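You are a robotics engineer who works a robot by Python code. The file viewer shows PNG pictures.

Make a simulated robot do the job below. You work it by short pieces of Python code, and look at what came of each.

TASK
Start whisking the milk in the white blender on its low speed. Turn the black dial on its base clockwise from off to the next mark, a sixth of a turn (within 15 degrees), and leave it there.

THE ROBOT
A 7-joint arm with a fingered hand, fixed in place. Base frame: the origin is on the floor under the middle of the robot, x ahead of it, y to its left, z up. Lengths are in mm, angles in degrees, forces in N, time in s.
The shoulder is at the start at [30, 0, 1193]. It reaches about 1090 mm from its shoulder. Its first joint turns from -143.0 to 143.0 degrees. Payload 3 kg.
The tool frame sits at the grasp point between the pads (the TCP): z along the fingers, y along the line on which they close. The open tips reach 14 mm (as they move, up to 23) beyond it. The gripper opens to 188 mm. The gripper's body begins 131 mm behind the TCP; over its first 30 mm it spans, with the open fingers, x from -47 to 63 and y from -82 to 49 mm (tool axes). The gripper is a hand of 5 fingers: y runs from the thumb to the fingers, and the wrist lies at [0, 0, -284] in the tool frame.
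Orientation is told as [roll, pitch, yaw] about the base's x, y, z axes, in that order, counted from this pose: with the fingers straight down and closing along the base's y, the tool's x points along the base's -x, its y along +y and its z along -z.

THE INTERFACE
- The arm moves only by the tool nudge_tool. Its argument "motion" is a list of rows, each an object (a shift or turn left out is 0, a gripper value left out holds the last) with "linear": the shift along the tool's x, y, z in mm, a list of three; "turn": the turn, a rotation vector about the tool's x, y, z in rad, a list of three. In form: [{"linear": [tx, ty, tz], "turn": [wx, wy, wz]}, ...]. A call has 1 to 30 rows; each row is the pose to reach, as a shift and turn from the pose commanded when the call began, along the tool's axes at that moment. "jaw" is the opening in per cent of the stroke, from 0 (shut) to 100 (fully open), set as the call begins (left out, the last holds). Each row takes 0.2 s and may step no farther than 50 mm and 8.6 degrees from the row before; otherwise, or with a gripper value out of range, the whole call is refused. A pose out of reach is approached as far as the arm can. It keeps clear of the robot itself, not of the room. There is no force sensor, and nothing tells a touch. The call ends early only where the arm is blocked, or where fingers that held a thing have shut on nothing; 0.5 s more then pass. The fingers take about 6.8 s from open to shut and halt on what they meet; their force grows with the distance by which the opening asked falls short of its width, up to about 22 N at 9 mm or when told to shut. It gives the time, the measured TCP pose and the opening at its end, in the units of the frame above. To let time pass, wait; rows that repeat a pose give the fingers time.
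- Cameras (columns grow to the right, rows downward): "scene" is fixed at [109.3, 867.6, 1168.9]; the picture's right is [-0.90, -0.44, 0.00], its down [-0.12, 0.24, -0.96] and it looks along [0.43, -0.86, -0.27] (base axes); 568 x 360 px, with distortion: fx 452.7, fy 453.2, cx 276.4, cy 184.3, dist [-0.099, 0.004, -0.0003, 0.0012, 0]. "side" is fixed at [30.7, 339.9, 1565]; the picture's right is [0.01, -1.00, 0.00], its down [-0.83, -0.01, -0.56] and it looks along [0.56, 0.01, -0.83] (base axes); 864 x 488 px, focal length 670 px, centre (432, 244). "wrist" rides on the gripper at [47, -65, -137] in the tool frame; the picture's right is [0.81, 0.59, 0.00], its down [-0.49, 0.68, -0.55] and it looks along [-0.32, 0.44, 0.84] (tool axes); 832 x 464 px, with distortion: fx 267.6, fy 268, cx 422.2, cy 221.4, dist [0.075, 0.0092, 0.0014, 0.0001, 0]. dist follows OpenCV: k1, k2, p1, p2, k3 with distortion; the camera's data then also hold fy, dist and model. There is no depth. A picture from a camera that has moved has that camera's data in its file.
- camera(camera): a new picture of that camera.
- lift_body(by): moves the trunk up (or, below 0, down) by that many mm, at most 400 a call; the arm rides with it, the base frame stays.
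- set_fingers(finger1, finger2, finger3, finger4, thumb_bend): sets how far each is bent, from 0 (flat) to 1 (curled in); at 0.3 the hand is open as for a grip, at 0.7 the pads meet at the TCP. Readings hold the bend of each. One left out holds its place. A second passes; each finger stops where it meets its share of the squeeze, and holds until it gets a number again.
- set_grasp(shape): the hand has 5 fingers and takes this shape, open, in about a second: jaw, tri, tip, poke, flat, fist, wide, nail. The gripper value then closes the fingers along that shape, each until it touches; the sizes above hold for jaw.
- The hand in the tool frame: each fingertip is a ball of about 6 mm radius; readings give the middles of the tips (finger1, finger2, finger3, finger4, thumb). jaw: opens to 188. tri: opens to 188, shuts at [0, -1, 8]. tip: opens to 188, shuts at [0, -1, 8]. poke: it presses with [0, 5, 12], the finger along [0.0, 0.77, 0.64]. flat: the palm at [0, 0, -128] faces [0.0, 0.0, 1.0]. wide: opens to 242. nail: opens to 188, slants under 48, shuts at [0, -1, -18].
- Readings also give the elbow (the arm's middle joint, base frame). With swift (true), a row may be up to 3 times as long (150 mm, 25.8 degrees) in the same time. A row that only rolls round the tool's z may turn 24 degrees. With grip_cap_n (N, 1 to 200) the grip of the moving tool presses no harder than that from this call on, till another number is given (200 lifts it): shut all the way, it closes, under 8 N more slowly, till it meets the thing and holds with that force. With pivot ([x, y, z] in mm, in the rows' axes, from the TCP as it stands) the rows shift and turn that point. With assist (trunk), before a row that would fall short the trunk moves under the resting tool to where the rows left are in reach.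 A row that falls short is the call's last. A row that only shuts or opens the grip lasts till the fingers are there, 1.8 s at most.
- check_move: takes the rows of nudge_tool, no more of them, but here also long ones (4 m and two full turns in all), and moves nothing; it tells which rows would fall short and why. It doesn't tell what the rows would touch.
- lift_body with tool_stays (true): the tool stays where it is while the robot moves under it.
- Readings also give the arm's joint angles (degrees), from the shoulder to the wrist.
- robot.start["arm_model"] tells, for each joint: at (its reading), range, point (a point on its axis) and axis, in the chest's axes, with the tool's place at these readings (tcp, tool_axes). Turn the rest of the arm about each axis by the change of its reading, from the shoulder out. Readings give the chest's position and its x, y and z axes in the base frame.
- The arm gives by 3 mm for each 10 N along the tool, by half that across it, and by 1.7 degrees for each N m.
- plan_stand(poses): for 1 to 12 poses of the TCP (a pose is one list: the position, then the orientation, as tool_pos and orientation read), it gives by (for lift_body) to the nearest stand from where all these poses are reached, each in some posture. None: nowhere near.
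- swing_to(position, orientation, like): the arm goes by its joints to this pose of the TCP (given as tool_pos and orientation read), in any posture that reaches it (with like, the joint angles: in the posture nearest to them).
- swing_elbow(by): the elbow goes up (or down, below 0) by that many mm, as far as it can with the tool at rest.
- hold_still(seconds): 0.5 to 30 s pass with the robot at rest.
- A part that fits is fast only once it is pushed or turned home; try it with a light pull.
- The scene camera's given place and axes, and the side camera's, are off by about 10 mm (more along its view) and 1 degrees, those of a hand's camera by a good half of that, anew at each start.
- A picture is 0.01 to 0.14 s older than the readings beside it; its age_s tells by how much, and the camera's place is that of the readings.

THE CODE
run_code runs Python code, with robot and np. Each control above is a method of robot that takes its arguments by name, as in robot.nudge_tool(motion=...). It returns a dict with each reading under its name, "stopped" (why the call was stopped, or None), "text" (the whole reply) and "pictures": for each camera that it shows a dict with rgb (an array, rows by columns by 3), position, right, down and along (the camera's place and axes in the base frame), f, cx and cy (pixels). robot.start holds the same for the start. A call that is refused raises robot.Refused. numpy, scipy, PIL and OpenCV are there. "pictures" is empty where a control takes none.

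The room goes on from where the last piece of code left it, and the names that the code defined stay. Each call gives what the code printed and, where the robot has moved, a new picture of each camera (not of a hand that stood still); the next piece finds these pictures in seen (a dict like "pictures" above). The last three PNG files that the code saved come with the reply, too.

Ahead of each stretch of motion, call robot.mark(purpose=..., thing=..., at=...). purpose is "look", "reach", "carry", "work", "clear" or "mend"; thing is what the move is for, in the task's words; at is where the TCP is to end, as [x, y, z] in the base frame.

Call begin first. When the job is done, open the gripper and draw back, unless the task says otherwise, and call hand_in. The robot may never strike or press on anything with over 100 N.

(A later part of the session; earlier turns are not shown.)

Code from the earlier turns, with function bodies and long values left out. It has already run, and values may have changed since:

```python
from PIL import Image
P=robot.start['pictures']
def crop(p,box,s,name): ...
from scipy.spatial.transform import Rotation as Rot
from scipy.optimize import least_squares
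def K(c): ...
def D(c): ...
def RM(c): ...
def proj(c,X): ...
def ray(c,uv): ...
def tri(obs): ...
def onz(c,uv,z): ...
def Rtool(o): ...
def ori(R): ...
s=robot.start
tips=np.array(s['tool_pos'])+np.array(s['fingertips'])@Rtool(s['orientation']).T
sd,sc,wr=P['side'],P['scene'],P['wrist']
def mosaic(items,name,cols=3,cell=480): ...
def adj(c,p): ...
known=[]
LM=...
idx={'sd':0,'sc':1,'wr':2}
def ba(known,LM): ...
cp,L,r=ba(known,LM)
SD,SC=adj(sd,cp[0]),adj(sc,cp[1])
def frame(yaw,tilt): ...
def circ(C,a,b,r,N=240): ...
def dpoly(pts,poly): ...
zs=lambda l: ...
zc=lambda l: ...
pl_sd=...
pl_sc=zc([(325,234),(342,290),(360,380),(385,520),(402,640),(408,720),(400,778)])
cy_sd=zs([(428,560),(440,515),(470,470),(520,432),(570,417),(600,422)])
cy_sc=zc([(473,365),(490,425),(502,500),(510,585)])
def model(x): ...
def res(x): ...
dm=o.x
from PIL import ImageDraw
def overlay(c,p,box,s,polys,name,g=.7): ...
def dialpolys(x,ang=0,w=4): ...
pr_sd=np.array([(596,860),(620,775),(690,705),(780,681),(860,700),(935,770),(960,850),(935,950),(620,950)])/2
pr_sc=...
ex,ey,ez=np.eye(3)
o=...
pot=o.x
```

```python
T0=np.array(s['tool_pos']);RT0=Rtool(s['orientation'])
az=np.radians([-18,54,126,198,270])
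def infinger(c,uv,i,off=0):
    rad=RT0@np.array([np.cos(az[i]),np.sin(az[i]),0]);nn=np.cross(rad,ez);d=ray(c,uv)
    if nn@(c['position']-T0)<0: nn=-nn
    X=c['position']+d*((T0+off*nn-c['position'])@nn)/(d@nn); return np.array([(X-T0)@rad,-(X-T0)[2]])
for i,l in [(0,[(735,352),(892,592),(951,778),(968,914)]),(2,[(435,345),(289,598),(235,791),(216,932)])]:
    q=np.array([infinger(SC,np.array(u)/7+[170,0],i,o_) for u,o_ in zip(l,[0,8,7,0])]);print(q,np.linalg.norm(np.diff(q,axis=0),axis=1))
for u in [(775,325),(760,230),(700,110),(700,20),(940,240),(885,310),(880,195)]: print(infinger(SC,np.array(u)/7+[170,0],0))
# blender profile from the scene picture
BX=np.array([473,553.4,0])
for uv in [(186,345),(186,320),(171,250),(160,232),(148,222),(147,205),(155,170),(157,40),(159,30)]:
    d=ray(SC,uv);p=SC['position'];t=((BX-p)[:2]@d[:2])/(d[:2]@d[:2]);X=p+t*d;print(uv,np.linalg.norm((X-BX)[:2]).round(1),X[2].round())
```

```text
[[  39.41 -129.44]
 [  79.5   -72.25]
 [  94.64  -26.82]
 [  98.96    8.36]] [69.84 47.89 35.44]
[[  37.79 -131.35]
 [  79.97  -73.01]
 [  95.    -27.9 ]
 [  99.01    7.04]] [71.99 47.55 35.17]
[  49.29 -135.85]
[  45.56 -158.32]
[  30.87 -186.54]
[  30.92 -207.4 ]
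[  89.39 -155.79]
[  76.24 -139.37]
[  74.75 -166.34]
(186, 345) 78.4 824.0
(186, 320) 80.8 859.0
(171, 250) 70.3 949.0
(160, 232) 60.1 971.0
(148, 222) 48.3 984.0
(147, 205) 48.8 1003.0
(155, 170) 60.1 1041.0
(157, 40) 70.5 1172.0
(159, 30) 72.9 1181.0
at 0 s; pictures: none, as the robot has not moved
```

```python
def finger2d(r,z=8):
    a=np.radians(np.interp(r,[6,50,100],[46,24,-7]));B=np.array([38.,-131]);T=np.array([r,z]);Dp=T+35.5*np.array([np.sin(a),-np.cos(a)])
    d=np.linalg.norm(Dp-B);u=(Dp-B)/d;l=(71**2-47.5**2+d*d)/(2*d);h=np.sqrt(max(71**2-l*l,0));Pp=B+l*u+h*np.array([u[1],-u[0]])
    return [B,Pp,Dp,T]
def hand(rs):
    S=[]
    for i,r in enumerate(rs):
        q=finger2d(r)
        for k,rad in enumerate([9,8,7]):
            for t in np.linspace(0,1,9):
                p=q[k]*(1-t)+q[k+1]*t;S.append([p[0]*np.cos(az[i]),p[0]*np.sin(az[i]),p[1],rad if not(k==2 and t>.7) else 6,i])
    for a in np.linspace(0,2*np.pi,20):
        for rr,z,rad in[(38,-140,12),(30,-165,14)]: S.append([rr*np.cos(a),rr*np.sin(a),z,rad,5])
    for z,rad in [(-165,35),(-200,35),(-230,40),(-260,45),(-284,55)]: S.append([0,0,z,rad,5])
    S.append([46,-63,-151,22,6])
    return np.array(S)
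C,n,rt,up=model(dm)
n,rt,up=frame(224.3,0)
def sd_cyl(X,c,r,z0,z1):
    dr=np.linalg.norm(X[:,:2]-c[:2],axis=1)-r;dz=np.maximum(z0-X[:,2],X[:,2]-z1)
    return np.hypot(np.maximum(dr,0),np.maximum(dz,0))+np.minimum(np.maximum(dr,dz),0)
def clear(T,R,S):
    X=T+S[:,:3]@R.T;rad=S[:,3]
    p=np.minimum.reduce([sd_cyl(X,pot,90,819,921),sd_cyl(X,pot,60,819,935),sd_cyl(X,pot,22,819,966)])-rad
    b=np.minimum.reduce([sd_cyl(X,BX,r_,a,b_) for r_,a,b_ in[(80,819,940),(70,940,965),(60,965,1040),(66,1040,1110),(74,1110,1205)]])-rad
    f=np.minimum(sd_cyl(X,np.array([679,251.]),15,1020,1150),sd_cyl(X,np.array([555,470.]),25,1020,1180))-rad
    return np.array([p.min(),b.min(),f.min(),(X[:,2]-rad).min()-823])
def vis(cam,X,T,R,S,skip=12):
    Y=T+S[:,:3]@R.T;d=cam-X;Ln=np.linalg.norm(d);d/=Ln;t=np.clip((Y-X)@d,0,Ln);m=(np.linalg.norm(Y-X,axis=1)>skip)&(np.linalg.norm(Y-cam,axis=1)>25)
    return (np.linalg.norm(X+t[:,None]*d-Y,axis=1)-S[:,3])[m].min()
def handR(th,ph,ps,i):
    th,ph,ps=np.radians([th,ph,ps]);m=np.cos(ph)*up+np.sin(ph)*rt
    h=np.cos(th)*n+np.sin(th)*m;b=-np.sin(th)*n+np.cos(th)*m;e=np.cos(ph)*rt-np.sin(ph)*up
    rad=np.cos(ps)*b-np.sin(ps)*e;z=-h;tan=np.cross(z,rad)
    x=np.cos(az[i])*rad-np.sin(az[i])*tan;return np.array([x,np.cross(z,x),z]).T
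def rows_from(T,R,poses):
    return [{'linear':[float(v) for v in R.T@(t-T)],'turn':[float(v) for v in Rot.from_matrix(R.T@r).as_rotvec()]} for t,r in poses]
def tipat(a,rr=12,off=9.5,dep=24):
    a=np.radians(a);u=np.cos(a)*up+np.sin(a)*rt;v=np.cos(a)*rt-np.sin(a)*up;return C+dep*n+rr*u-off*v+[0,0,1]
for i in (2,3,4):
  for th,ph,ps in [(50,25,35),(55,25,35),(60,25,35),(55,25,0),(55,25,70),(45,30,70)]:
    rs=[9]*5;rs[i]=48;S=hand(rs);R=handR(th,ph,ps,i);tl=np.array([48*np.cos(az[i]),48*np.sin(az[i]),8]);X=tipat(0);T=X-R@tl
    Y=(T+S[:,:3]@R.T)[S[:,4]!=i]
    print(i,th,ph,ps,'clr',clear(T,R,S).round(),'others',(((Y-C)@n)-S[S[:,4]!=i,3]).min().round(),'vis side/wrist',round(vis(SD['position'],X,T,R,S[S[:,4]!=i])),round(vis(T+R@[47,-65,-137],C+27*n+12*up,T,R,S)),'rot',np.degrees(Rot.from_matrix(RT0.T@R).magnitude()).round(),'dir',(np.array([n,rt,up])@R@(S[S[:,4]==i][-9,:3]-tl)/35.5))
    if (th,ph,ps)==(55,25,35): print(robot.check_move(motion=rows_from(T0,RT0,[(T,R)]))['text'])
```

```text
2 50 25 35 clr [-30.  17. 141.  50.] others 42.0 vis side/wrist 40 6 rot 49.0 dir [0.32 0.17 0.93]
2 55 25 35 clr [-25.  17. 135.  52.] others 41.0 vis side/wrist 40 6 rot 45.0 dir [0.24 0.18 0.96]
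every row is in reach
fingertips at the last pose, as now bent (base frame): [[305.0, 415.0, 834.0], [299.0, 505.0, 911.0], [407.0, 524.0, 953.0], [480.0, 447.0, 902.0], [417.0, 380.0, 829.0]]
2 60 25 35 clr [-20.  17. 129.  55.] others 39.0 vis side/wrist 39 7 rot 42.0 dir [0.15 0.19 0.97]
2 55 25 0 clr [-25.  17. 125.  58.] others 55.0 vis side/wrist 24 6 rot 45.0 dir [0.17 0.42 0.89]
2 55 25 70 clr [ -2.  17. 103.  56.] others 16.0 vis side/wrist 40 7 rot 66.0 dir [ 0.4  -0.01  0.92]
2 45 30 70 clr [-13.  17. 117.  44.] others 22.0 vis side/wrist 40 7 rot 70.0 dir [0.54 0.03 0.84]
3 50 25 35 clr [-30.  17. 141.  50.] others 42.0 vis side/wrist 40 0 rot 97.0 dir [0.32 0.17 0.93]
3 55 25 35 clr [-25.  17. 135.  52.] others 41.0 vis side/wrist 40 0 rot 97.0 dir [0.24 0.18 0.96]
every row is in reach
fingertips at the last pose, as now bent (base frame): [[417.0, 380.0, 829.0], [305.0, 415.0, 834.0], [299.0, 505.0, 911.0], [407.0, 524.0, 952.0], [480.0, 447.0, 902.0]]
3 60 25 35 clr [-20.  17. 129.  55.] others 39.0 vis side/wrist 39 0 rot 97.0 dir [0.15 0.19 0.97]
3 55 25 0 clr [-25.  17. 125.  58.] others 55.0 vis side/wrist 24 -2 rot 68.0 dir [0.17 0.42 0.89]
3 55 25 70 clr [ -2.  17. 103.  56.] others 16.0 vis side/wrist 40 3 rot 128.0 dir [ 0.4  -0.01  0.92]
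3 45 30 70 clr [-13.  17. 117.  44.] others 22.0 vis side/wrist 40 2 rot 126.0 dir [0.54 0.03 0.84]
4 50 25 35 clr [-30.  17. 133.  50.] others 42.0 vis side/wrist 40 6 rot 162.0 dir [0.32 0.17 0.93]
4 55 25 35 clr [-25.  17. 119.  52.] others 41.0 vis side/wrist 40 6 rot 163.0 dir [0.24 0.18 0.96]
every row is in reach
fingertips at the last pose, as now bent (base frame): [[480.0, 447.0, 902.0], [417.0, 380.0, 829.0], [305.0, 415.0, 834.0], [299.0, 505.0, 911.0], [407.0, 524.0, 953.0]]
4 60 25 35 clr [-20.  17. 106.  55.] others 39.0 vis side/wrist 39 6 rot 163.0 dir [0.15 0.19 0.97]
4 55 25 0 clr [-25.  17. 125.  58.] others 55.0 vis side/wrist 24 5 rot 130.0 dir [0.17 0.42 0.89]
4 55 25 70 clr [ -2.  17. 103.  56.] others 16.0 vis side/wrist 40 6 rot 165.0 dir [ 0.4  -0.01  0.92]
4 45 30 70 clr [-13.  17. 117.  44.] others 22.0 vis side/wrist 40 6 rot 170.0 dir [0.54 0.03 0.84]
at 0 s; pictures: scene, wrist, side
```

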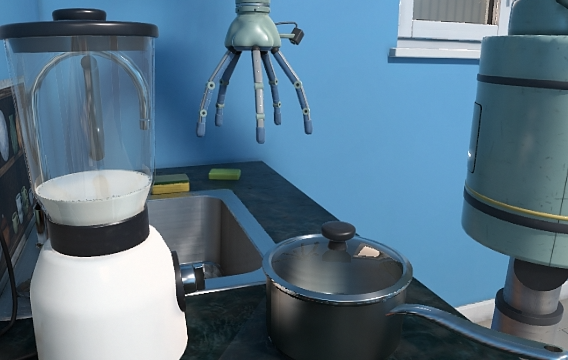

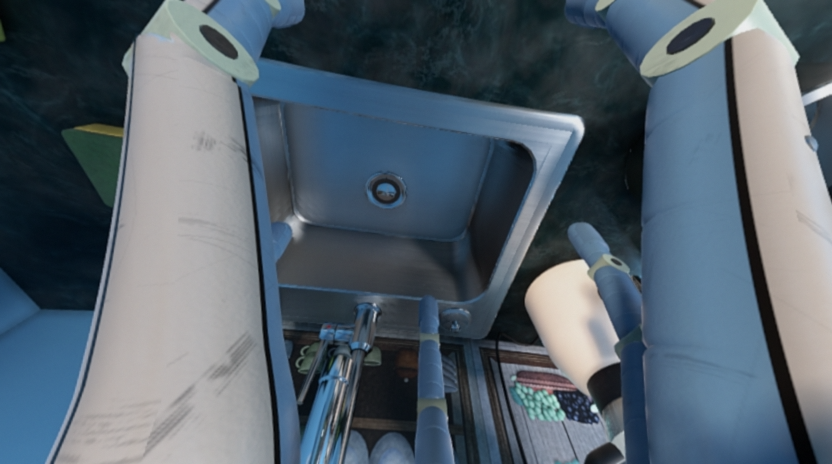

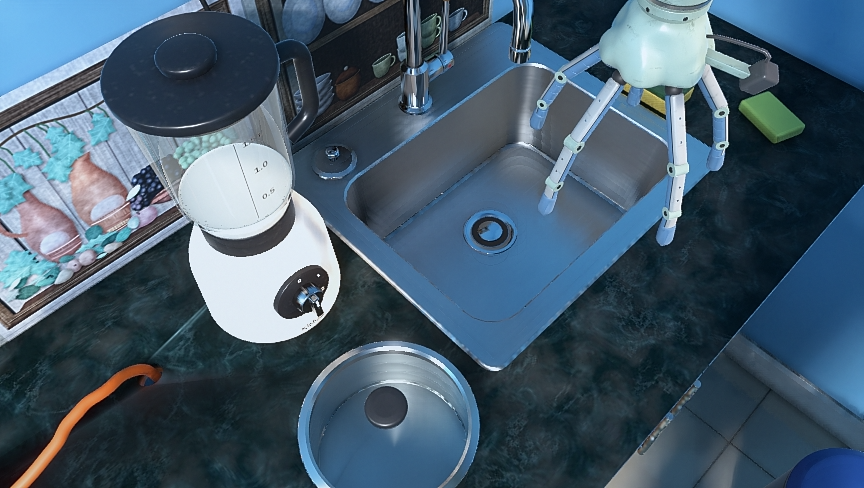

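```python
F=np.array([n,rt,up])
def sd_dial(X,a):
    Q=(X-C)@F.T;a=np.radians(a);u=np.cos(a)*Q[:,2]+np.sin(a)*Q[:,1];v=np.cos(a)*Q[:,1]-np.sin(a)*Q[:,2]
    Z=np.c_[u,v,Q[:,0]]
    q=np.abs(Z-[0,0,21.5])-[15.5,3.6,5.6];bar=np.linalg.norm(np.maximum(q,0),axis=1)+np.minimum(q.max(1),0)
    return np.array([sd_cyl(Z,np.zeros(2),35.3,-8,0),sd_cyl(Z,np.zeros(2),15.4,0,16),bar])
def ev(i,th,ph,ps,r,ro=8,S=None):
    rs=[ro]*5;rs[i]=r
    if S is None:S=hand(rs)
    R=handR(th,ph,ps,i);tl=np.array([r*np.cos(az[i]),r*np.sin(az[i]),8]);out=[]
    for a in(0,30,62):
        X=tipat(a);T=X-R@tl;Y=T+S[:,:3]@R.T;dd=(sd_dial(Y,a)-S[:,3]).min(0)
        shaft=(S[:,4]==i)&(np.linalg.norm(S[:,:3]-tl,axis=1)>20)
        out.append(list(clear(T,R,S))+[dd[S[:,4]!=i].min(),dd[shaft].min(),vis(SD['position'],X,T,R,S[S[:,4]!=i])])
    return np.min(out,0),F@R@(S[S[:,4]==i][-9,:3]-tl)/35.5,np.degrees(Rot.from_matrix(RT0.T@R).magnitude())
resu=[]
for i in (1,2,3,4):
 for r in (24,32,42):
  rs=[8]*5;rs[i]=r;S=hand(rs)
  for th in (45,55,62,70):
   for ph in (10,25,40):
    for ps in (20,45,70):
        m,d,rot=ev(i,th,ph,ps,r,S=S);resu.append((min(m[0],m[1]*1.4,m[4]*2),i,r,th,ph,ps,m.round(),d,rot.round()))
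resu.sort(key=lambda x:-x[0])
for i in (1,2,3,4):
    for x in [x for x in resu if x[1]==i][:12]:print(round(x[0]),*x[1:])
```

```text
18 1 42 70 10 70 [18. 13. 79. 75. 13. 15. 34.] [ 0.15 -0.28  0.95] 26.0
16 1 42 70 25 70 [16. 15. 79. 65. 11. 13. 34.] [ 0.15 -0.03  0.99] 35.0
14 1 42 70 40 70 [14. 15. 86. 56.  8. 12. 34.] [0.15 0.23 0.96] 48.0
12 1 32 62 10 70 [12. 12. 89. 76.  6. 15. 24.] [ 0.23 -0.36  0.9 ] 33.0
10 1 32 70 10 70 [19.  7. 80. 78.  6. 16. 24.] [ 0.11 -0.36  0.93] 26.0
10 1 42 62 10 70 [10. 17. 88. 72. 13. 15. 34.] [ 0.27 -0.29  0.92] 33.0
8 1 32 62 25 70 [11. 13. 86. 68.  4. 14. 24.] [ 0.23 -0.11  0.97] 41.0
8 1 42 62 25 70 [ 8. 17. 88. 62. 11. 13. 34.] [ 0.27 -0.04  0.96] 41.0
7 1 32 70 25 70 [18.  9. 77. 70.  4. 14. 24.] [ 0.11 -0.1   0.99] 35.0
7 1 32 70 10 45 [ 7. 14. 90. 75. 10. 15. 22.] [-0.08 -0.22  0.97] 44.0
6 1 24 70 10 45 [10. 13. 87. 78.  3. 14. 15.] [-0.13 -0.26  0.96] 44.0
5 1 42 62 40 70 [ 5. 17. 96. 52.  9. 12. 34.] [0.27 0.21 0.94] 52.0
18 2 42 70 10 70 [18. 13. 79. 75. 13. 15. 34.] [ 0.15 -0.28  0.95] 62.0
16 2 42 70 25 70 [16. 15. 79. 65. 11. 13. 34.] [ 0.15 -0.03  0.99] 64.0
14 2 42 70 40 70 [14. 15. 86. 56.  8. 12. 34.] [0.15 0.23 0.96] 68.0
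12 2 32 62 10 70 [12. 12. 89. 76.  6. 15. 24.] [ 0.23 -0.36  0.9 ] 64.0
10 2 32 70 10 70 [19.  7. 80. 78.  6. 16. 24.] [ 0.11 -0.36  0.93] 62.0
10 2 42 62 10 70 [10. 17. 88. 72. 13. 15. 34.] [ 0.27 -0.29  0.92] 64.0
8 2 32 62 25 70 [11. 13. 86. 68.  4. 14. 24.] [ 0.23 -0.11  0.97] 65.0
8 2 42 62 25 70 [ 8. 17. 88. 62. 11. 13. 34.] [ 0.27 -0.04  0.96] 65.0
7 2 32 70 25 70 [18.  9. 77. 70.  4. 14. 24.] [ 0.11 -0.1   0.99] 64.0
7 2 32 70 10 45 [ 7. 14. 90. 75. 10. 15. 22.] [-0.08 -0.22  0.97] 40.0
6 2 24 70 10 45 [10. 13. 87. 78.  3. 14. 15.] [-0.13 -0.26  0.96] 40.0
5 2 42 62 40 70 [ 5. 17. 96. 52.  9. 12. 34.] [0.27 0.21 0.94] 68.0
18 3 42 70 10 70 [18. 13. 67. 75. 13. 15. 34.] [ 0.15 -0.28  0.95] 132.0
16 3 42 70 25 70 [16. 15. 69. 65. 11. 13. 34.] [ 0.15 -0.03  0.99] 130.0
14 3 42 70 40 70 [14. 15. 81. 56.  8. 12. 34.] [0.15 0.23 0.96] 129.0
12 3 32 62 10 70 [12. 12. 86. 76.  6. 15. 24.] [ 0.23 -0.36  0.9 ] 132.0
10 3 32 70 10 70 [19.  7. 63. 78.  6. 16. 24.] [ 0.11 -0.36  0.93] 132.0
10 3 42 62 10 70 [10. 17. 88. 72. 13. 15. 34.] [ 0.27 -0.29  0.92] 132.0
8 3 32 62 25 70 [11. 13. 86. 68.  4. 14. 24.] [ 0.23 -0.11  0.97] 129.0
8 3 42 62 25 70 [ 8. 17. 88. 62. 11. 13. 34.] [ 0.27 -0.04  0.96] 129.0
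7 3 32 70 25 70 [18.  9. 65. 70.  4. 14. 24.] [ 0.11 -0.1   0.99] 130.0
7 3 32 70 10 45 [ 7. 14. 90. 75. 10. 15. 22.] [-0.08 -0.22  0.97] 107.0
6 3 24 70 10 45 [10. 13. 87. 78.  3. 14. 15.] [-0.13 -0.26  0.96] 107.0
5 3 42 62 40 70 [ 5. 17. 96. 52.  9. 12. 34.] [0.27 0.21 0.94] 127.0
18 4 42 70 10 70 [18. 13. 79. 75. 13. 15. 34.] [ 0.15 -0.28  0.95] 158.0
16 4 42 70 25 70 [16. 15. 71. 65. 11. 13. 34.] [ 0.15 -0.03  0.99] 161.0
14 4 42 70 40 70 [14. 15. 63. 56.  8. 12. 34.] [0.15 0.23 0.96] 164.0
12 4 32 62 10 70 [12. 12. 89. 76.  6. 15. 24.] [ 0.23 -0.36  0.9 ] 159.0
10 4 32 70 10 70 [19.  7. 80. 78.  6. 16. 24.] [ 0.11 -0.36  0.93] 158.0
10 4 42 62 10 70 [10. 17. 88. 72. 13. 15. 34.] [ 0.27 -0.29  0.92] 159.0
8 4 32 62 25 70 [11. 13. 86. 68.  4. 14. 24.] [ 0.23 -0.11  0.97] 163.0
8 4 42 62 25 70 [ 8. 17. 88. 62. 11. 13. 34.] [ 0.27 -0.04  0.96] 163.0
7 4 32 70 25 70 [18.  9. 71. 70.  4. 14. 24.] [ 0.11 -0.1   0.99] 161.0
7 4 32 70 10 45 [ 7. 14. 80. 75. 10. 15. 22.] [-0.08 -0.22  0.97] 178.0
6 4 24 70 10 45 [10. 13. 79. 78.  3. 14. 15.] [-0.13 -0.26  0.96] 178.0
5 4 42 62 40 70 [ 5. 17. 87. 52.  9. 12. 34.] [0.27 0.21 0.94] 167.0
at 0 s; pictures: none, as the robot has not moved
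```

```python
resu=[]
i=1
for r in (50,62,75,100):
  rs=[8]*5;rs[i]=r;S=hand(rs)
  for th in (50,56,62,68):
   for ph in (-5,10,20,30):
    for ps in (70,80,90,100):
        m,d,rot=ev(i,th,ph,ps,r,S=S);resu.append((min(m[0],m[1]*2,m[4]*2),i,r,th,ph,ps,m.round(),d,rot.round()))
resu.sort(key=lambda x:-x[0])
for r in (50,62,75,100):
    for x in [x for x in resu if x[2]==r][:10]:print(round(x[0]),*x[1:])
```

```text
24 1 50 68 -5 80 [24. 14. 84. 88. 15. 16. 18.] [ 0.28 -0.48  0.84] 23.0
21 1 50 68 10 80 [21. 11. 76. 75. 13. 15. 42.] [ 0.28 -0.24  0.93] 24.0
21 1 50 62 -5 90 [26. 10. 80. 90. 11. 16. 18.] [ 0.43 -0.48  0.77] 30.0
20 1 50 56 -5 90 [20. 13. 87. 90. 13. 16. 21.] [ 0.51 -0.47  0.72] 36.0
19 1 50 68 20 80 [19. 13. 75. 66. 11. 13. 42.] [ 0.28 -0.08  0.96] 30.0
19 1 50 62 -5 80 [19. 16. 91. 86. 17. 16. 18.] [ 0.37 -0.47  0.8 ] 28.0
18 1 50 50 -5 100 [21.  9. 83. 90.  9. 15. 21.] [ 0.64 -0.46  0.62] 45.0
17 1 50 68 -5 70 [17. 17. 87. 85. 21. 16. 15.] [ 0.21 -0.46  0.86] 25.0
17 1 50 62 10 90 [22.  9. 80. 78.  9. 14. 42.] [ 0.43 -0.26  0.86] 30.0
17 1 50 68 30 80 [17. 13. 78. 58. 10. 12. 42.] [0.28 0.09 0.96] 37.0
30 1 62 62 -5 90 [32. 15. 78. 90. 19. 15. 30.] [ 0.45 -0.36  0.82] 30.0
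28 1 62 68 -5 80 [28. 17. 79. 88. 23. 15. 29.] [ 0.31 -0.36  0.88] 23.0
26 1 62 50 -5 100 [27. 13. 77. 90. 16. 15. 31.] [ 0.65 -0.34  0.68] 45.0
26 1 62 62 10 90 [26. 13. 75. 76. 15. 13. 53.] [ 0.45 -0.13  0.88] 30.0
25 1 62 56 -5 90 [25. 17. 85. 90. 20. 15. 32.] [ 0.54 -0.35  0.77] 36.0
25 1 62 68 -5 90 [37. 12. 70. 90. 17. 15. 32.] [ 0.36 -0.36  0.86] 24.0
23 1 62 68 10 80 [23. 17. 74. 72. 20. 14. 53.] [ 0.31 -0.12  0.94] 24.0
22 1 62 62 -5 80 [22. 17. 86. 86. 24. 15. 30.] [ 0.41 -0.36  0.84] 28.0
21 1 62 62 20 90 [21. 14. 75. 64. 13. 12. 53.] [0.45 0.02 0.89] 34.0
21 1 62 68 20 90 [29. 10. 68. 65. 12. 13. 53.] [0.36 0.04 0.93] 30.0
34 1 75 50 -5 100 [36. 17. 73. 90. 27. 14. 43.] [ 0.66 -0.21  0.73] 45.0
34 1 75 62 -5 90 [38. 17. 76. 90. 29. 14. 43.] [ 0.46 -0.22  0.86] 30.0
34 1 75 68 -5 90 [44. 17. 69. 90. 28. 14. 45.] [ 0.37 -0.23  0.9 ] 24.0
34 1 75 68 20 90 [34. 17. 67. 60. 22. 12. 65.] [0.37 0.17 0.91] 30.0
33 1 75 56 30 100 [33. 17. 76. 53. 18. 10. 65.] [0.57 0.28 0.77] 45.0
32 1 75 68 -5 80 [32. 17. 74. 88. 33. 14. 42.] [ 0.35 -0.23  0.91] 23.0
32 1 75 68 30 90 [32. 17. 74. 47. 20. 11. 65.] [0.37 0.33 0.87] 37.0
32 1 75 68 10 90 [38. 16. 64. 74. 24. 13. 65.] [0.37 0.01 0.93] 25.0
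31 1 75 56 -5 100 [43. 16. 66. 90. 26. 14. 42.] [ 0.57 -0.22  0.79] 39.0
30 1 75 56 -5 90 [30. 17. 83. 90. 30. 14. 44.] [ 0.55 -0.22  0.8 ] 36.0
34 1 100 50 20 90 [34. 17. 90. 50. 46. 10. 89.] [0.64 0.37 0.67] 44.0
34 1 100 62 20 90 [43. 17. 75. 51. 45. 10. 89.] [0.47 0.41 0.78] 34.0
34 1 100 68 10 80 [35. 17. 75. 63. 51. 11. 89.] [0.39 0.28 0.88] 24.0
34 1 100 50 -5 90 [39. 17. 79. 90. 52. 12. 72.] [0.64 0.06 0.77] 41.0
34 1 100 50 -5 100 [46. 17. 66. 90. 50. 12. 67.] [0.62 0.05 0.78] 45.0
34 1 100 50 10 90 [34. 17. 83. 68. 48. 11. 89.] [0.64 0.25 0.73] 41.0
34 1 100 50 10 100 [46. 17. 71. 79. 46. 11. 89.] [0.62 0.25 0.74] 43.0
34 1 100 50 20 100 [46. 17. 75. 62. 43. 10. 89.] [0.62 0.38 0.69] 45.0
34 1 100 56 -5 90 [44. 17. 73. 90. 51. 12. 69.] [0.56 0.05 0.83] 36.0
34 1 100 56 -5 100 [49. 17. 61. 90. 49. 12. 67.] [0.54 0.05 0.84] 39.0
at 0 s; pictures: none, as the robot has not moved
```

```python
RW=handR(64,0,90,1)
tl=np.array([70*np.cos(az[1]),70*np.sin(az[1]),8])
Xpre=C+40*n-22*rt+45*up
Tpre=Xpre-RW@tl
print(Tpre,ori(RW))
print(robot.check_move(motion=rows_from(T0,RT0,[(Tpre,RW),(tipat(0)-RW@tl,RW),(tipat(62)-RW@tl,RW)]))['text'])
robot.mark(purpose='reach',thing='black dial on the blender base',at=[float(v) for v in Tpre])
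st=robot.set_fingers(finger1=.68,finger2=.42,finger3=.68,finger4=.68,thumb_bend=.68)
print(st['text'])
```

```text
[420.16 432.34 957.83] [ 16.   -20.77   5.35]
every row is in reach
fingertips at the last pose, as now bent (base frame): [[371.0, 389.0, 878.0], [384.0, 498.0, 920.0], [494.0, 508.0, 962.0], [548.0, 405.0, 946.0], [473.0, 332.0, 894.0]]
time: 1.4
tool_pos: [509.2, 157.1, 1032.1]
orientation: [0.0, 0.0, 0.0]
finger_gap: 26.3
shape: fingers
bend: [0.56, 0.39, 0.55, 0.56, 0.67]
fingertips: [[36.4, -12.4, 13.7], [45.8, 62.1, 8.1], [-22.5, 31.6, 14.5], [-36.2, -11.8, 14.1], [0.5, -32.2, 16.4]]
joint angles: [-22.9, 16.8, 4.6, 20.0, -7.8, 16.5, -69.2]
elbow: [379.9, 107.7, 1500.1]
trunk travel left (down, up): [-301.0, 189.0]
chest position: [1.0, -0.2, 1277.7]
chest axes: [[1.0, 0.0, 0.0], [0.0, 1.0, 0.0], [0.0, 0.0, 1.0]]
at 1 s; pictures: scene, wrist, side
```

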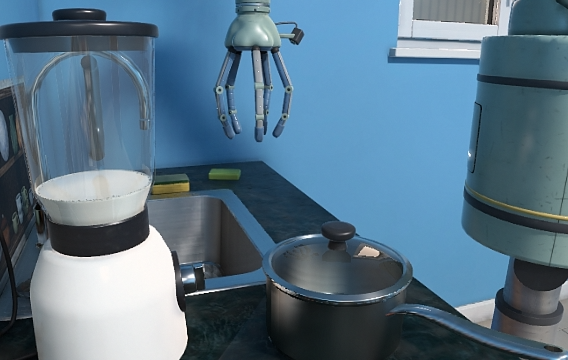

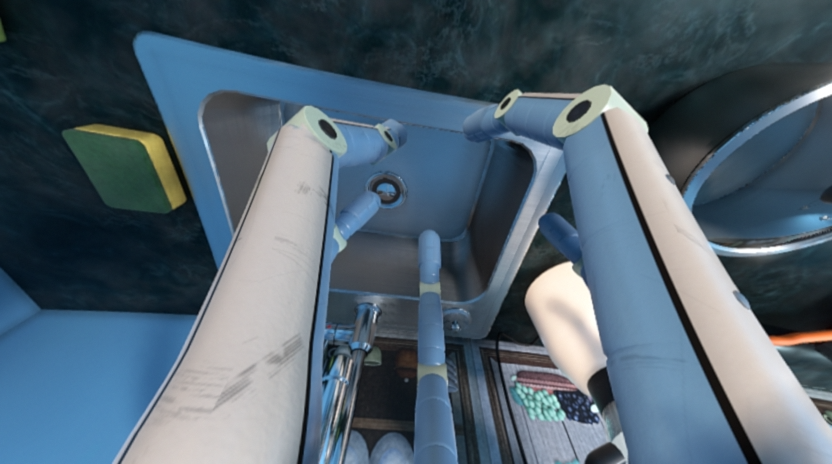

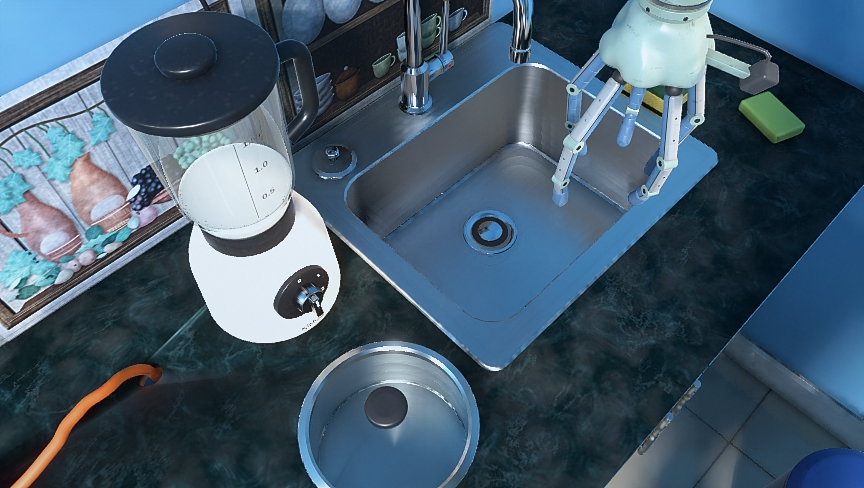

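```python
P1=dict(seen); st1=st
q=robot.camera(camera='scene');print(q['text'])
def Smodel(st): 
    ft=np.array(st['fingertips']);return hand(np.linalg.norm(ft[:,:2],axis=1))
from scipy.spatial.transform import Slerp
def path(Ta,Ra,Tb,Rb,N,ctrl=None):
    sl=Slerp([0,1],Rot.from_matrix([Ra,Rb]));out=[]
    for k in range(1,N+1):
        u=k/N;u=.5*u+.5*u*u*(3-2*u)
        c=(Ta+Tb)/2 if ctrl is None else np.array(ctrl)
        out.append(((1-u)**2*Ta+2*u*(1-u)*c+u*u*Tb,sl(u).as_matrix()))
    return out
pp=path(T0,RT0,Tpre,RW,12,[430,350,1030])
S=Smodel(st)
for T,R in pp: print(T.round(),clear(T,R,S).round(),(sd_dial(T+S[:,:3]@R.T,0)-S[:,3]).min().round())
```

```text
taken
[ 501.  177. 1032.] [180. 230. 115. 194.] 251.0
[ 491.  202. 1031.] [160. 208. 119. 192.] 227.0
[ 480.  231. 1028.] [139. 184. 119. 188.] 201.0
[ 468.  262. 1025.] [120. 158. 127. 183.] 173.0
[ 457.  293. 1019.] [103. 128. 110. 176.] 146.0
[ 447.  322. 1012.] [ 89. 100.  95. 168.] 119.0
[ 439.  350. 1004.] [ 78.  78.  86. 158.] 95.0
[432. 374. 994.] [ 67.  61.  82. 146.] 75.0
[427. 394. 984.] [ 53.  46.  81. 135.] 59.0
[424. 411. 974.] [ 42.  34.  82. 124.] 47.0
[421. 424. 965.] [ 33.  26.  79. 114.] 39.0
[420. 432. 958.] [ 27.  18.  77. 106.] 30.0
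at 1 s; pictures: none, as the robot has not moved
```

```python
def snap(): return {k:robot.camera(camera=k)['pictures'][k] for k in('scene','side','wrist')}
print(q.keys())
P2=snap()
crop(P2['scene'],(190,0,330,160),6,'a.png');crop(P2['side'],(520,0,800,230),4,'b.png');Image.fromarray(P2['wrist']['rgb']).save('c.png')
```

```text
dict_keys(['stopped', 'text', 'taken', 'pictures'])
at 1 s; pictures: a.png, b.png, c.png
```

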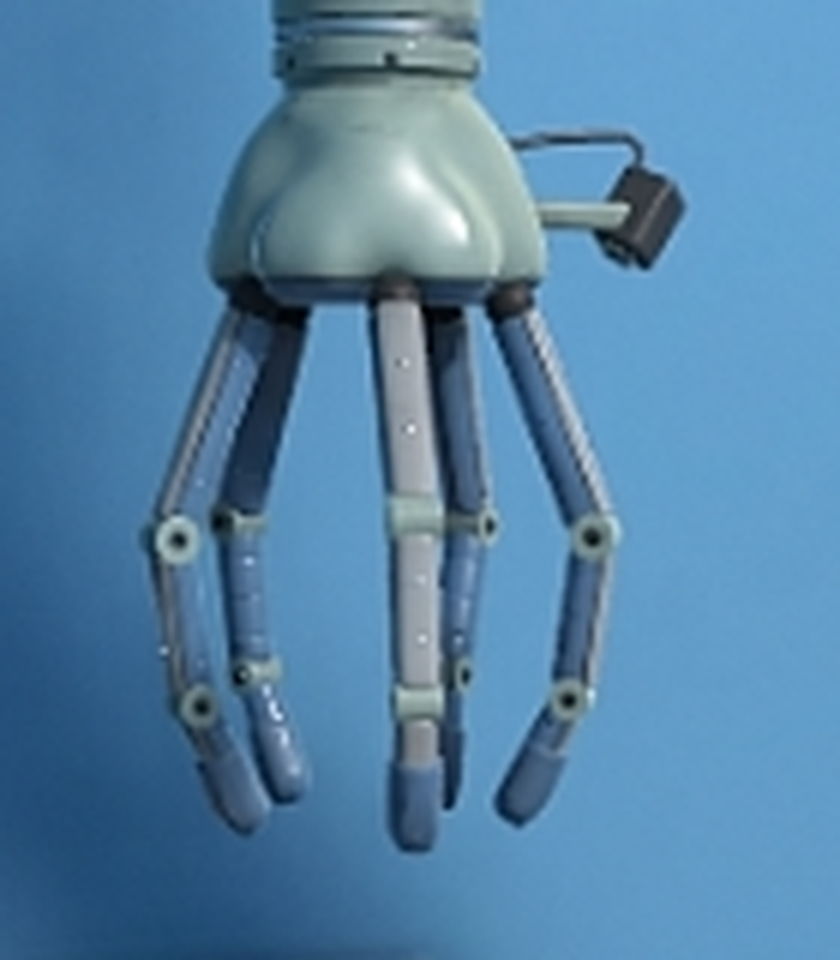

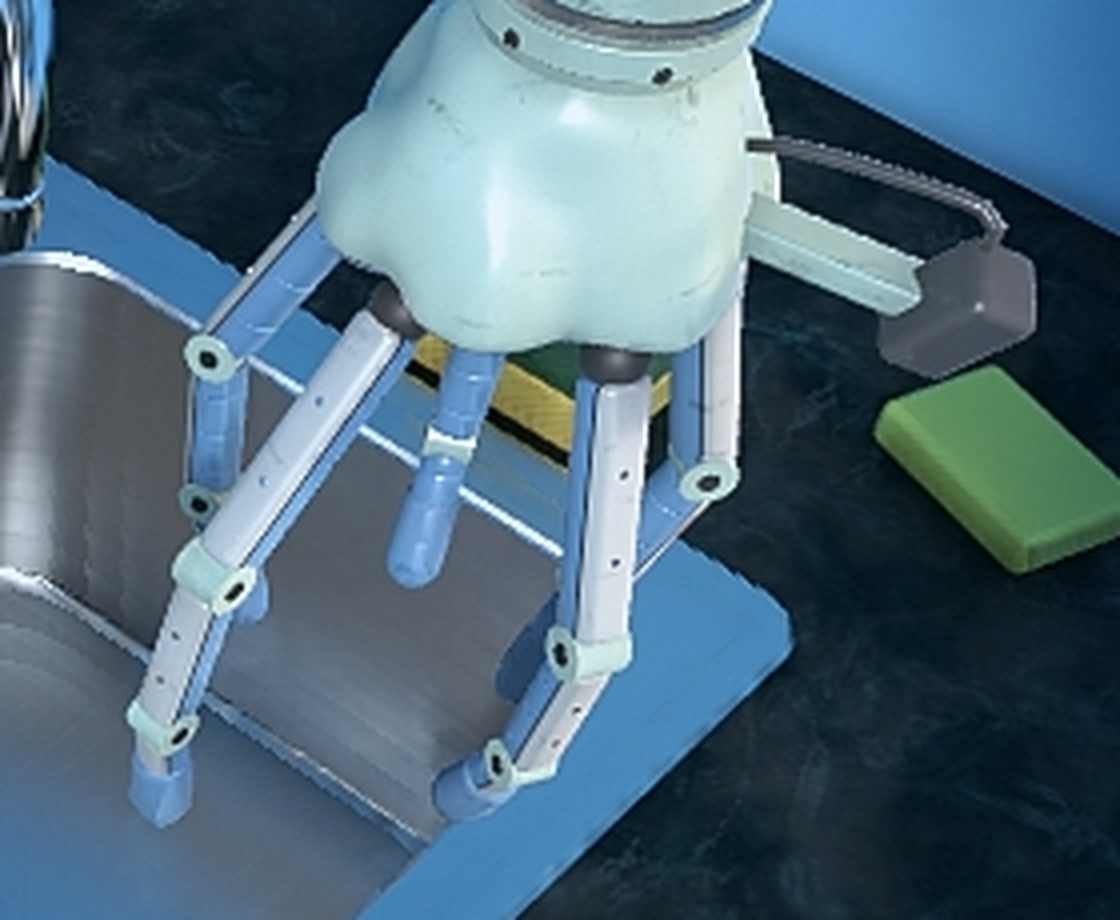

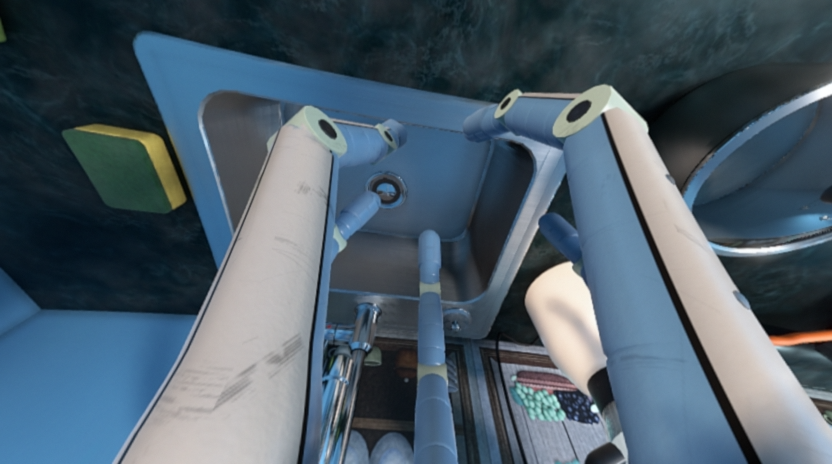

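```python
Tpre=Tpre+7*rt
pp=path(T0,RT0,Tpre,RW,12,[430,350,1030])
robot.mark(purpose='reach',thing='black dial on the blender base',at=[float(v) for v in Tpre])
Tc,Rc=T0.copy(),RT0.copy()
def go(poses,**kw):
    global Tc,Rc,st
    st=robot.nudge_tool(motion=rows_from(Tc,Rc,poses),**kw);Tc,Rc=poses[-1][0].copy(),poses[-1][1].copy()
    print(st['text']);print('stopped',st['stopped'],'err',np.array(st['tool_pos'])-Tc)
    print('tips in dial frame',(tipsW(st)-C)@F.T)
def tipsW(st): return np.array(st['tool_pos'])+np.array(st['fingertips'])@Rtool(st['orientation']).T
go(pp)
```

```text
time: 4.2
tool_pos: [425.7, 427.9, 955.9]
orientation: [15.9, -20.9, 5.1]
finger_gap: 0.0
shape: fingers
bend: [0.68, 0.42, 0.68, 0.68, 0.68]
fingertips: [[11.2, -3.3, 7.1], [43.2, 59.3, 7.8], [-7.7, 9.0, 7.1], [-11.3, -3.8, 8.2], [0.0, -10.8, 7.9]]
joint angles: [-46.6, 18.8, -2.6, 25.8, 5.5, -1.8, -52.1]
elbow: [269.2, 279.5, 1431.7]
joints allow a turn about the tool's z of: [180.0, -250.0]
trunk travel left (down, up): [-301.0, 189.0]
chest position: [0.9, 0.0, 1277.7]
chest axes: [[1.0, 0.0, 0.0], [0.0, 1.0, -0.0001], [0.0, 0.0001, 1.0]]
stopped None err [ 0.65  0.57 -1.93]
tips in dial frame [[ 49.39  51.13  39.04]
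 [ 38.94 -18.28  43.02]
 [ 29.16  52.36  48.93]
 [ 32.88  64.82  45.95]
 [ 44.92  63.8   40.4 ]]
at 4 s; pictures: scene, wrist, side
```

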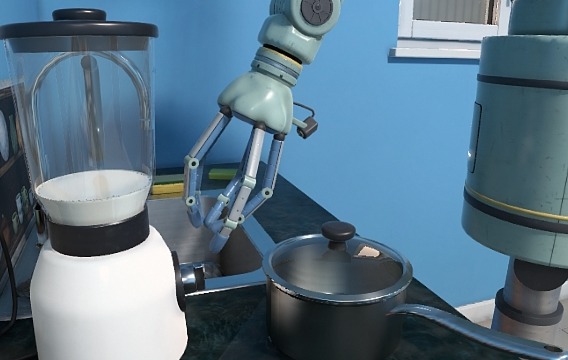

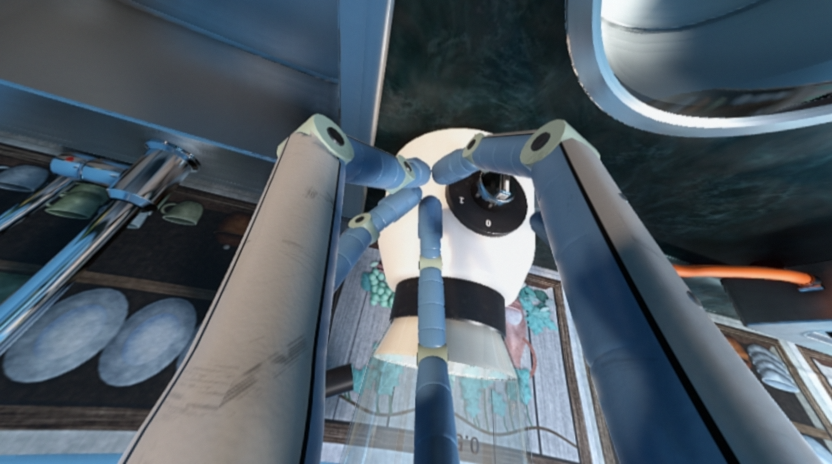

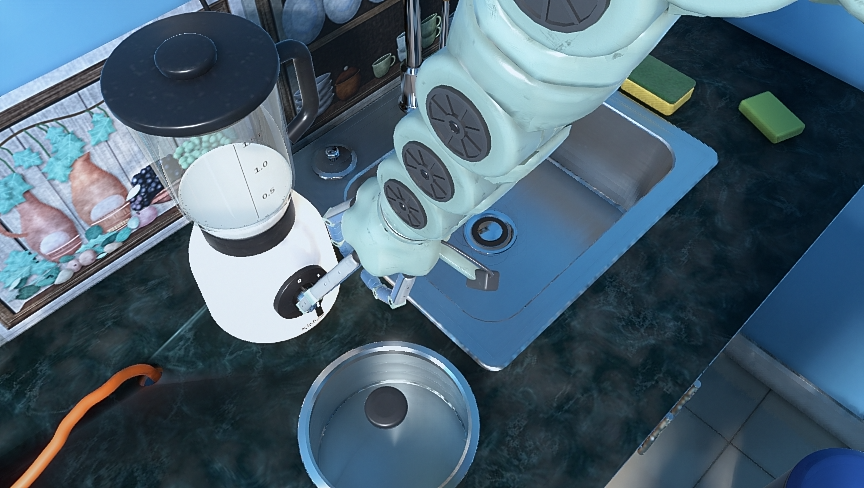

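```python
P3=dict(seen);st3=st
def balls(c,st): return [circ(X,c['right'],c['down'],6,40) for X in tipsW(st)]
def show(Pp,st,ang=0,wbox=(400,130,580,270)):
    W=adj(Pp['wrist'],cp[2])
    overlay(W,Pp['wrist'],wbox,7,dialpolys(dm,ang,3.5)+balls(W,st),'a.png')
    overlay(SD,Pp['side'],(260,230,420,345),7,dialpolys(dm,ang,3.5)+balls(SD,st),'b.png')
    overlay(SC,Pp['scene'],(150,190,280,320),7,dialpolys(dm,ang,3.5)+balls(SC,st),'c.png')
show(P3,st3)
print({a:b for a,b in P3['wrist'].items() if a!='rgb'})
for Pp,s_ in[(P,s),(P1,st1),(P3,st3)]: print(Rtool(s_['orientation']).T@(Pp['wrist']['position']-s_['tool_pos']))
```

```text
{'position': array([ 350.5,  321.9, 1045. ]), 'right': array([-0.86,  0.49, -0.14]), 'down': array([0.16, 0.52, 0.84]), 'along': array([ 0.48,  0.7 , -0.52]), 'f': 267.6, 'cx': 422.2, 'cy': 221.4, 'fy': 268.0, 'dist': array([0.07, 0.01, 0.  , 0.  , 0.  ]), 'model': 'radial', 'age_s': 0.019}
[  47.4  -63.8 -133.7]
[  47.5  -63.8 -133.6]
[  46.99  -64.07 -136.08]
at 4 s; pictures: a.png, b.png, c.png
```

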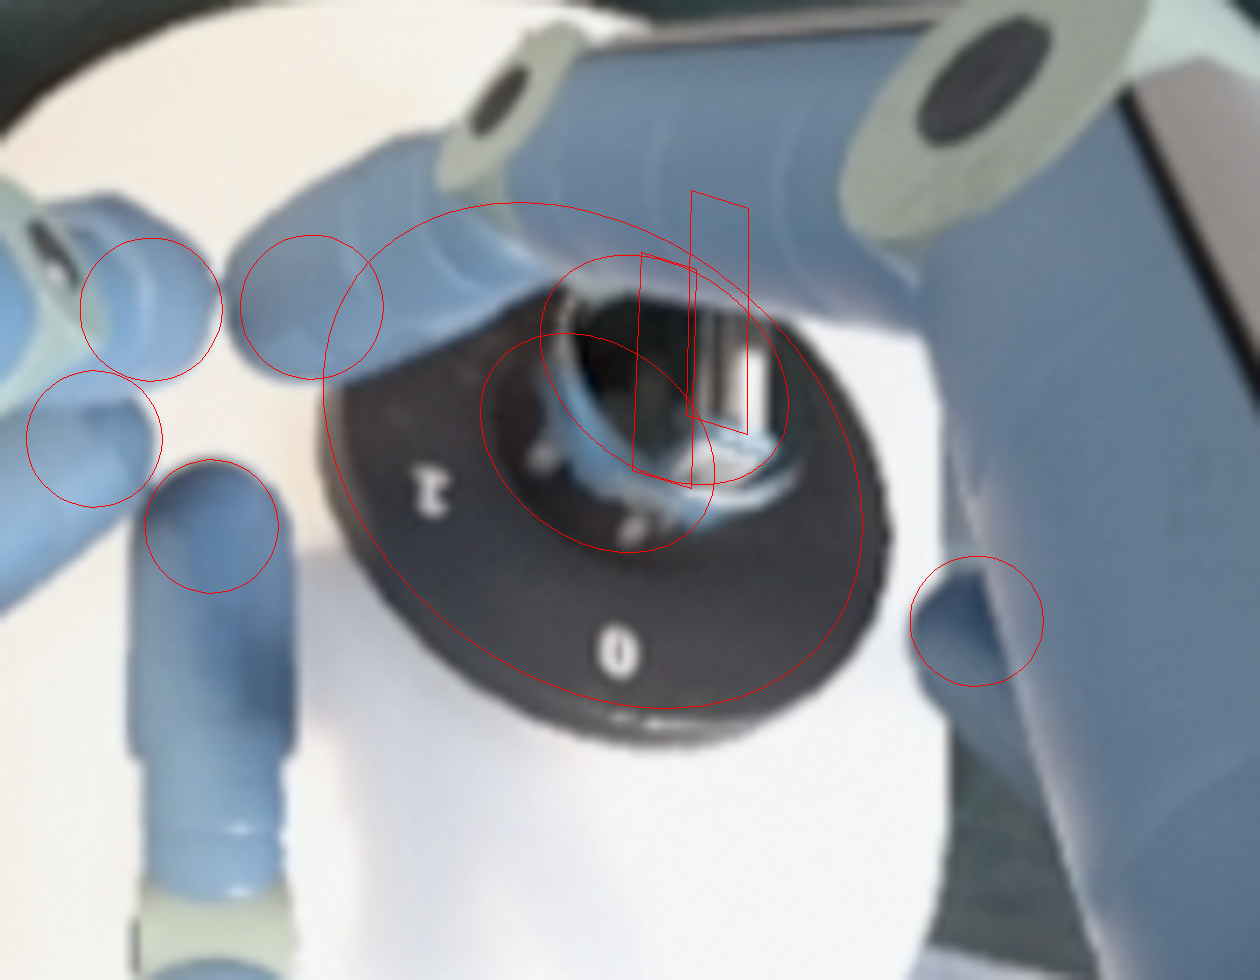

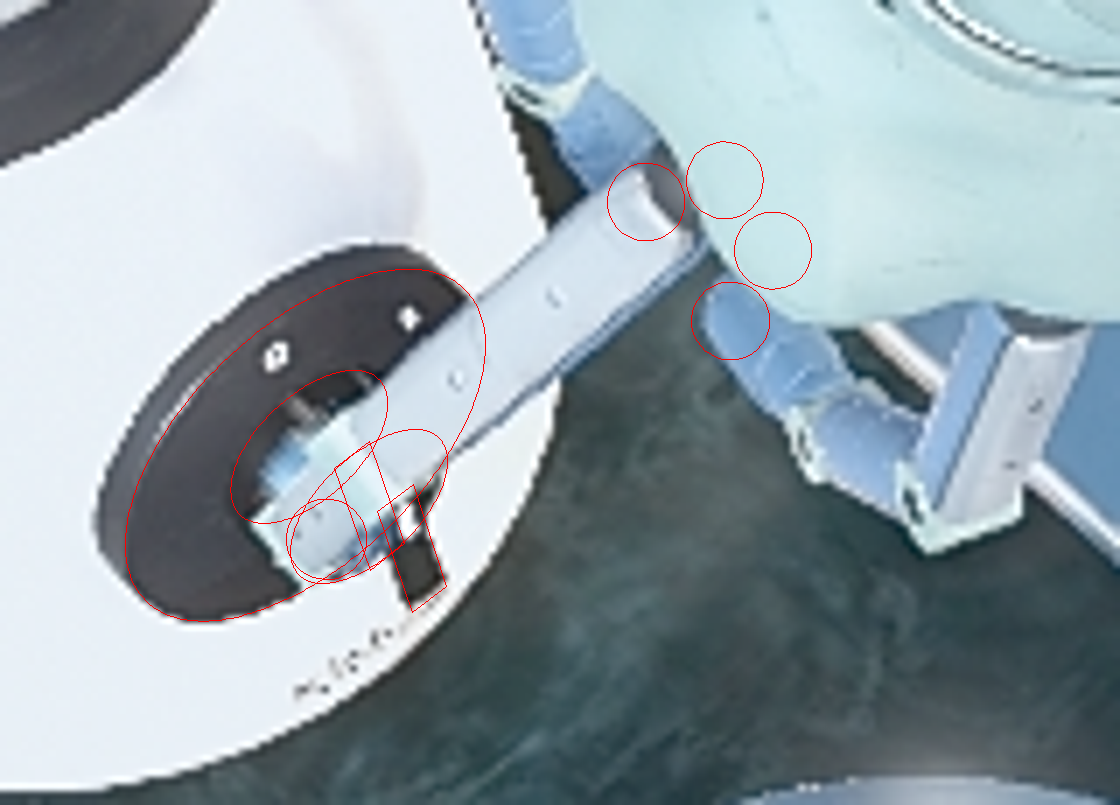

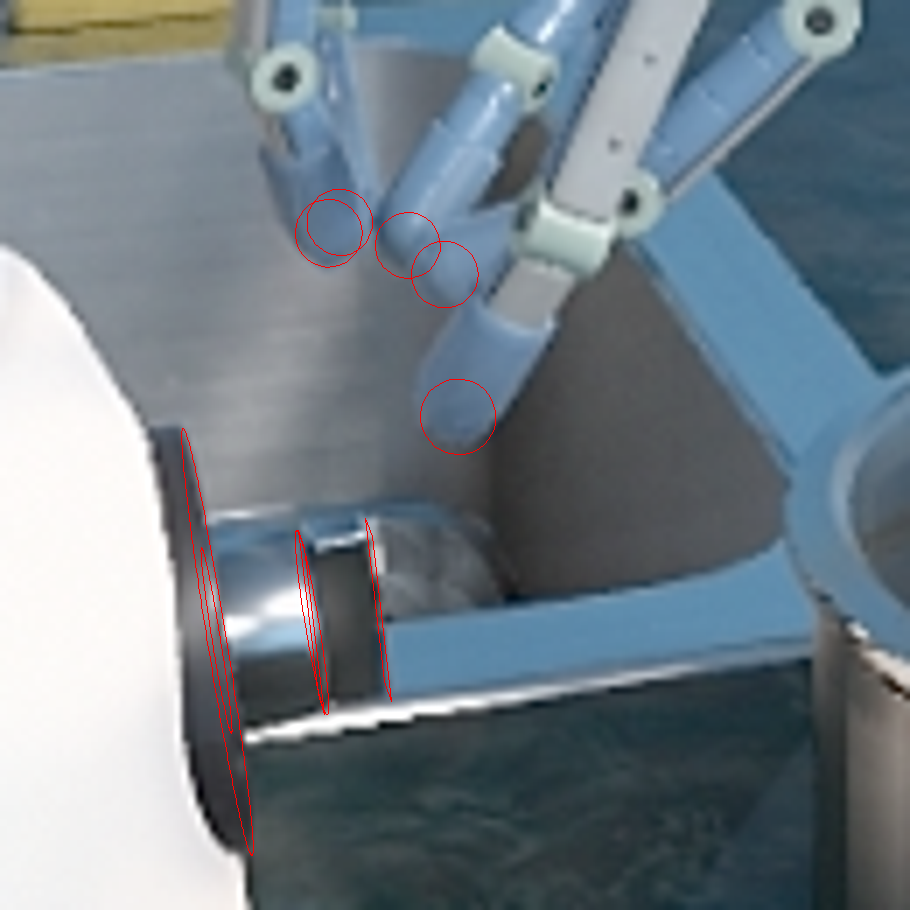

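```python
camT=RT0.T@(wr['position']-T0);camR=RM(wr)@RT0
def toolfromcam(c):
    R=RM(c).T@camR;U,_,Vt=np.linalg.svd(R);R=U@Vt;return c['position']-R@camT,R
Tt,Rt=toolfromcam(P3['wrist']);print(Tt,ori(Rt),Tc,ori(Rc))
w3=P3['wrist'];t3=Tt+np.array(st3['fingertips'])@Rt.T
zw=lambda l:np.array(l,float)/7+[400,130]
k2=list(known)
for i,uv in[(0,(298,307)),(2,(212,528)),(4,(150,304)),(3,(88,440)),(1,(975,636))]:k2.append(('wr',w3,t3[i],zw(uv),1.2))
for i,uv in[(1,(460,408)),(2,(330,228))]:k2.append(('sc',sc,t3[i],np.array(uv)/7+[150,190],.7))
k2.append(('sd',sd,t3[0],np.array((738,318))/7+[260,230],1))
LM2=dict(LM)
LM2['m0']=[('sd',sd,zs((400,322)),.4),('wr',w3,zw((619,651)),.5)]
LM2['m1']=[('sd',sd,zs((571,272)),.4),('wr',w3,zw((431,492)),.5)]
LM2['baro']=LM['baro']+[('wr',w3,zw((742,428)),1)]
LM2['bari']=LM['bari']+[('wr',w3,zw((697,486)),1.5)]
cp,L,r=ba(k2,LM2);print(cp[:,:3],np.degrees(cp[:,3:]));print(r)
for k in('m0','m1','baro','bari'):print(k,L[k],F@(L[k]-C))
SD,SC=adj(sd,cp[0]),adj(sc,cp[1]);W3=adj(w3,cp[2])
pl_w=zw([(890,540),(865,430),(830,365),(875,625),(830,685),(740,722),(620,720),(330,400)])
cy_w=zw([(565,320),(575,385),(615,450),(680,495),(740,500),(790,470)])
def res2(x):
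    C,n,rt,up=model(x);Rp,Rc,Lc,Lb,hb,Rm=x[5:]
    r=list(res(x))+dpoly(pl_w,proj(W3,circ(C,rt,up,Rp)))+dpoly(cy_w,proj(W3,circ(C+n*Lc,rt,up,Rc)))
    r+=list(proj(W3,C+n*Lb+up*hb)[0]-zw((742,428)))
    for a,uv in [(0,(619,651)),(60,(431,492))]:
        a=np.radians(a);r+=list(proj(W3,C+Rm*(np.cos(a)*up+np.sin(a)*rt))[0]-zw(uv))
    return np.array(r)
o=least_squares(res2,dm,x_scale='jac');print(o.x,o.fun);dm=o.x
C2,n2,_,_=model(dm);print('axis at depth 24',F@(C2+24*n2-C))
def balls(c,st,Pp=None):
    Tt,Rt=toolfromcam(CUR['wrist']);return [circ(X,c['right'],c['down'],6,40) for X in Tt+np.array(st['fingertips'])@Rt.T]
CUR=P3;show(P3,st3)
```

```text
[425.58 426.99 958.33] [ 15.92 -21.03   5.08] [425.05 427.33 957.83] [ 16.   -20.77   5.35]
[[-7.05 -4.74  6.86]
 [ 0.13  4.32  6.5 ]
 [-6.63  9.25  0.56]] [[-0.05  0.12 -0.17]
 [ 1.09  0.07 -0.03]
 [-0.07 -0.02 -0.19]]
[-0.86 -0.29 -0.51 -0.83  1.71  0.11  0.07  0.28 -1.05  0.19  0.82  0.1
 -0.74  0.14 -0.53  0.74  0.16 -0.02  0.4  -0.16  0.66 -1.68 -1.49 -0.45
  0.04 -1.47  1.4   0.22 -0.15 -0.4   1.06  0.69 -0.67  0.74 -0.64  1.35
 -0.03  0.73  0.45 -0.79 -0.57  0.02 -0.25 -0.83  0.12 -1.03 -0.02 -0.14
  0.16  0.08 -0.09 -0.12  0.12  0.13  0.05  0.15 -0.25 -0.16 -0.   -0.01
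  0.02  0.01  0.04  0.13 -0.21 -0.14  0.21  0.47  0.2   0.22 -0.42  0.58
 -0.75  0.09  0.77 -0.08 -0.79 -0.11  0.18  0.3  -0.12  0.44  1.37  1.14
 -0.04  1.7   0.05  0.29 -0.19  0.32  0.09 -1.27  0.8  -0.99  0.02  0.32
 -0.22  0.18 -0.   -0.    0.   -0.   -1.01 -0.68  0.57 -0.05  0.13 -0.18
  0.02  0.62  0.54  1.21  0.08 -0.04 -1.58  2.2   0.08 -0.12 -0.04 -0.36]
m0 [415.59 497.93 936.51] [ 0.97 -2.14 30.87]
m1 [431.91 481.02 922.09] [ 1.1  21.37 16.45]
baro [396.98 479.32 924.41] [27.28 -1.81 18.77]
bari [404.15 486.21 924.45] [17.34 -1.73 18.81]
[415.69 497.73 908.16 224.08   2.68  35.94  15.28  15.68  27.1   14.86
  27.15] [ 0.5   0.57  0.49  0.82  0.34  0.31  1.01  0.11  0.24  0.23  0.92  1.24
  0.93  0.42  0.73  0.63  0.42  0.46  0.88  1.48  1.37  0.54  0.09  0.2
  0.11  0.27  0.19  0.37  0.48  0.33 -0.13  0.37 -0.63  0.27  0.51  0.34
 -0.31 -0.09 -0.13 -0.28 -0.42 -0.36  0.11  0.21  0.62  0.49  0.61  0.05
  0.22  0.91  0.02  0.84  0.1   0.85  0.71  0.02 -0.06  0.39 -1.09 -0.57
 -0.53 -0.03]
axis at depth 24 [25.01 -2.01  3.64]
at 4 s; pictures: a.png, b.png, c.png
```

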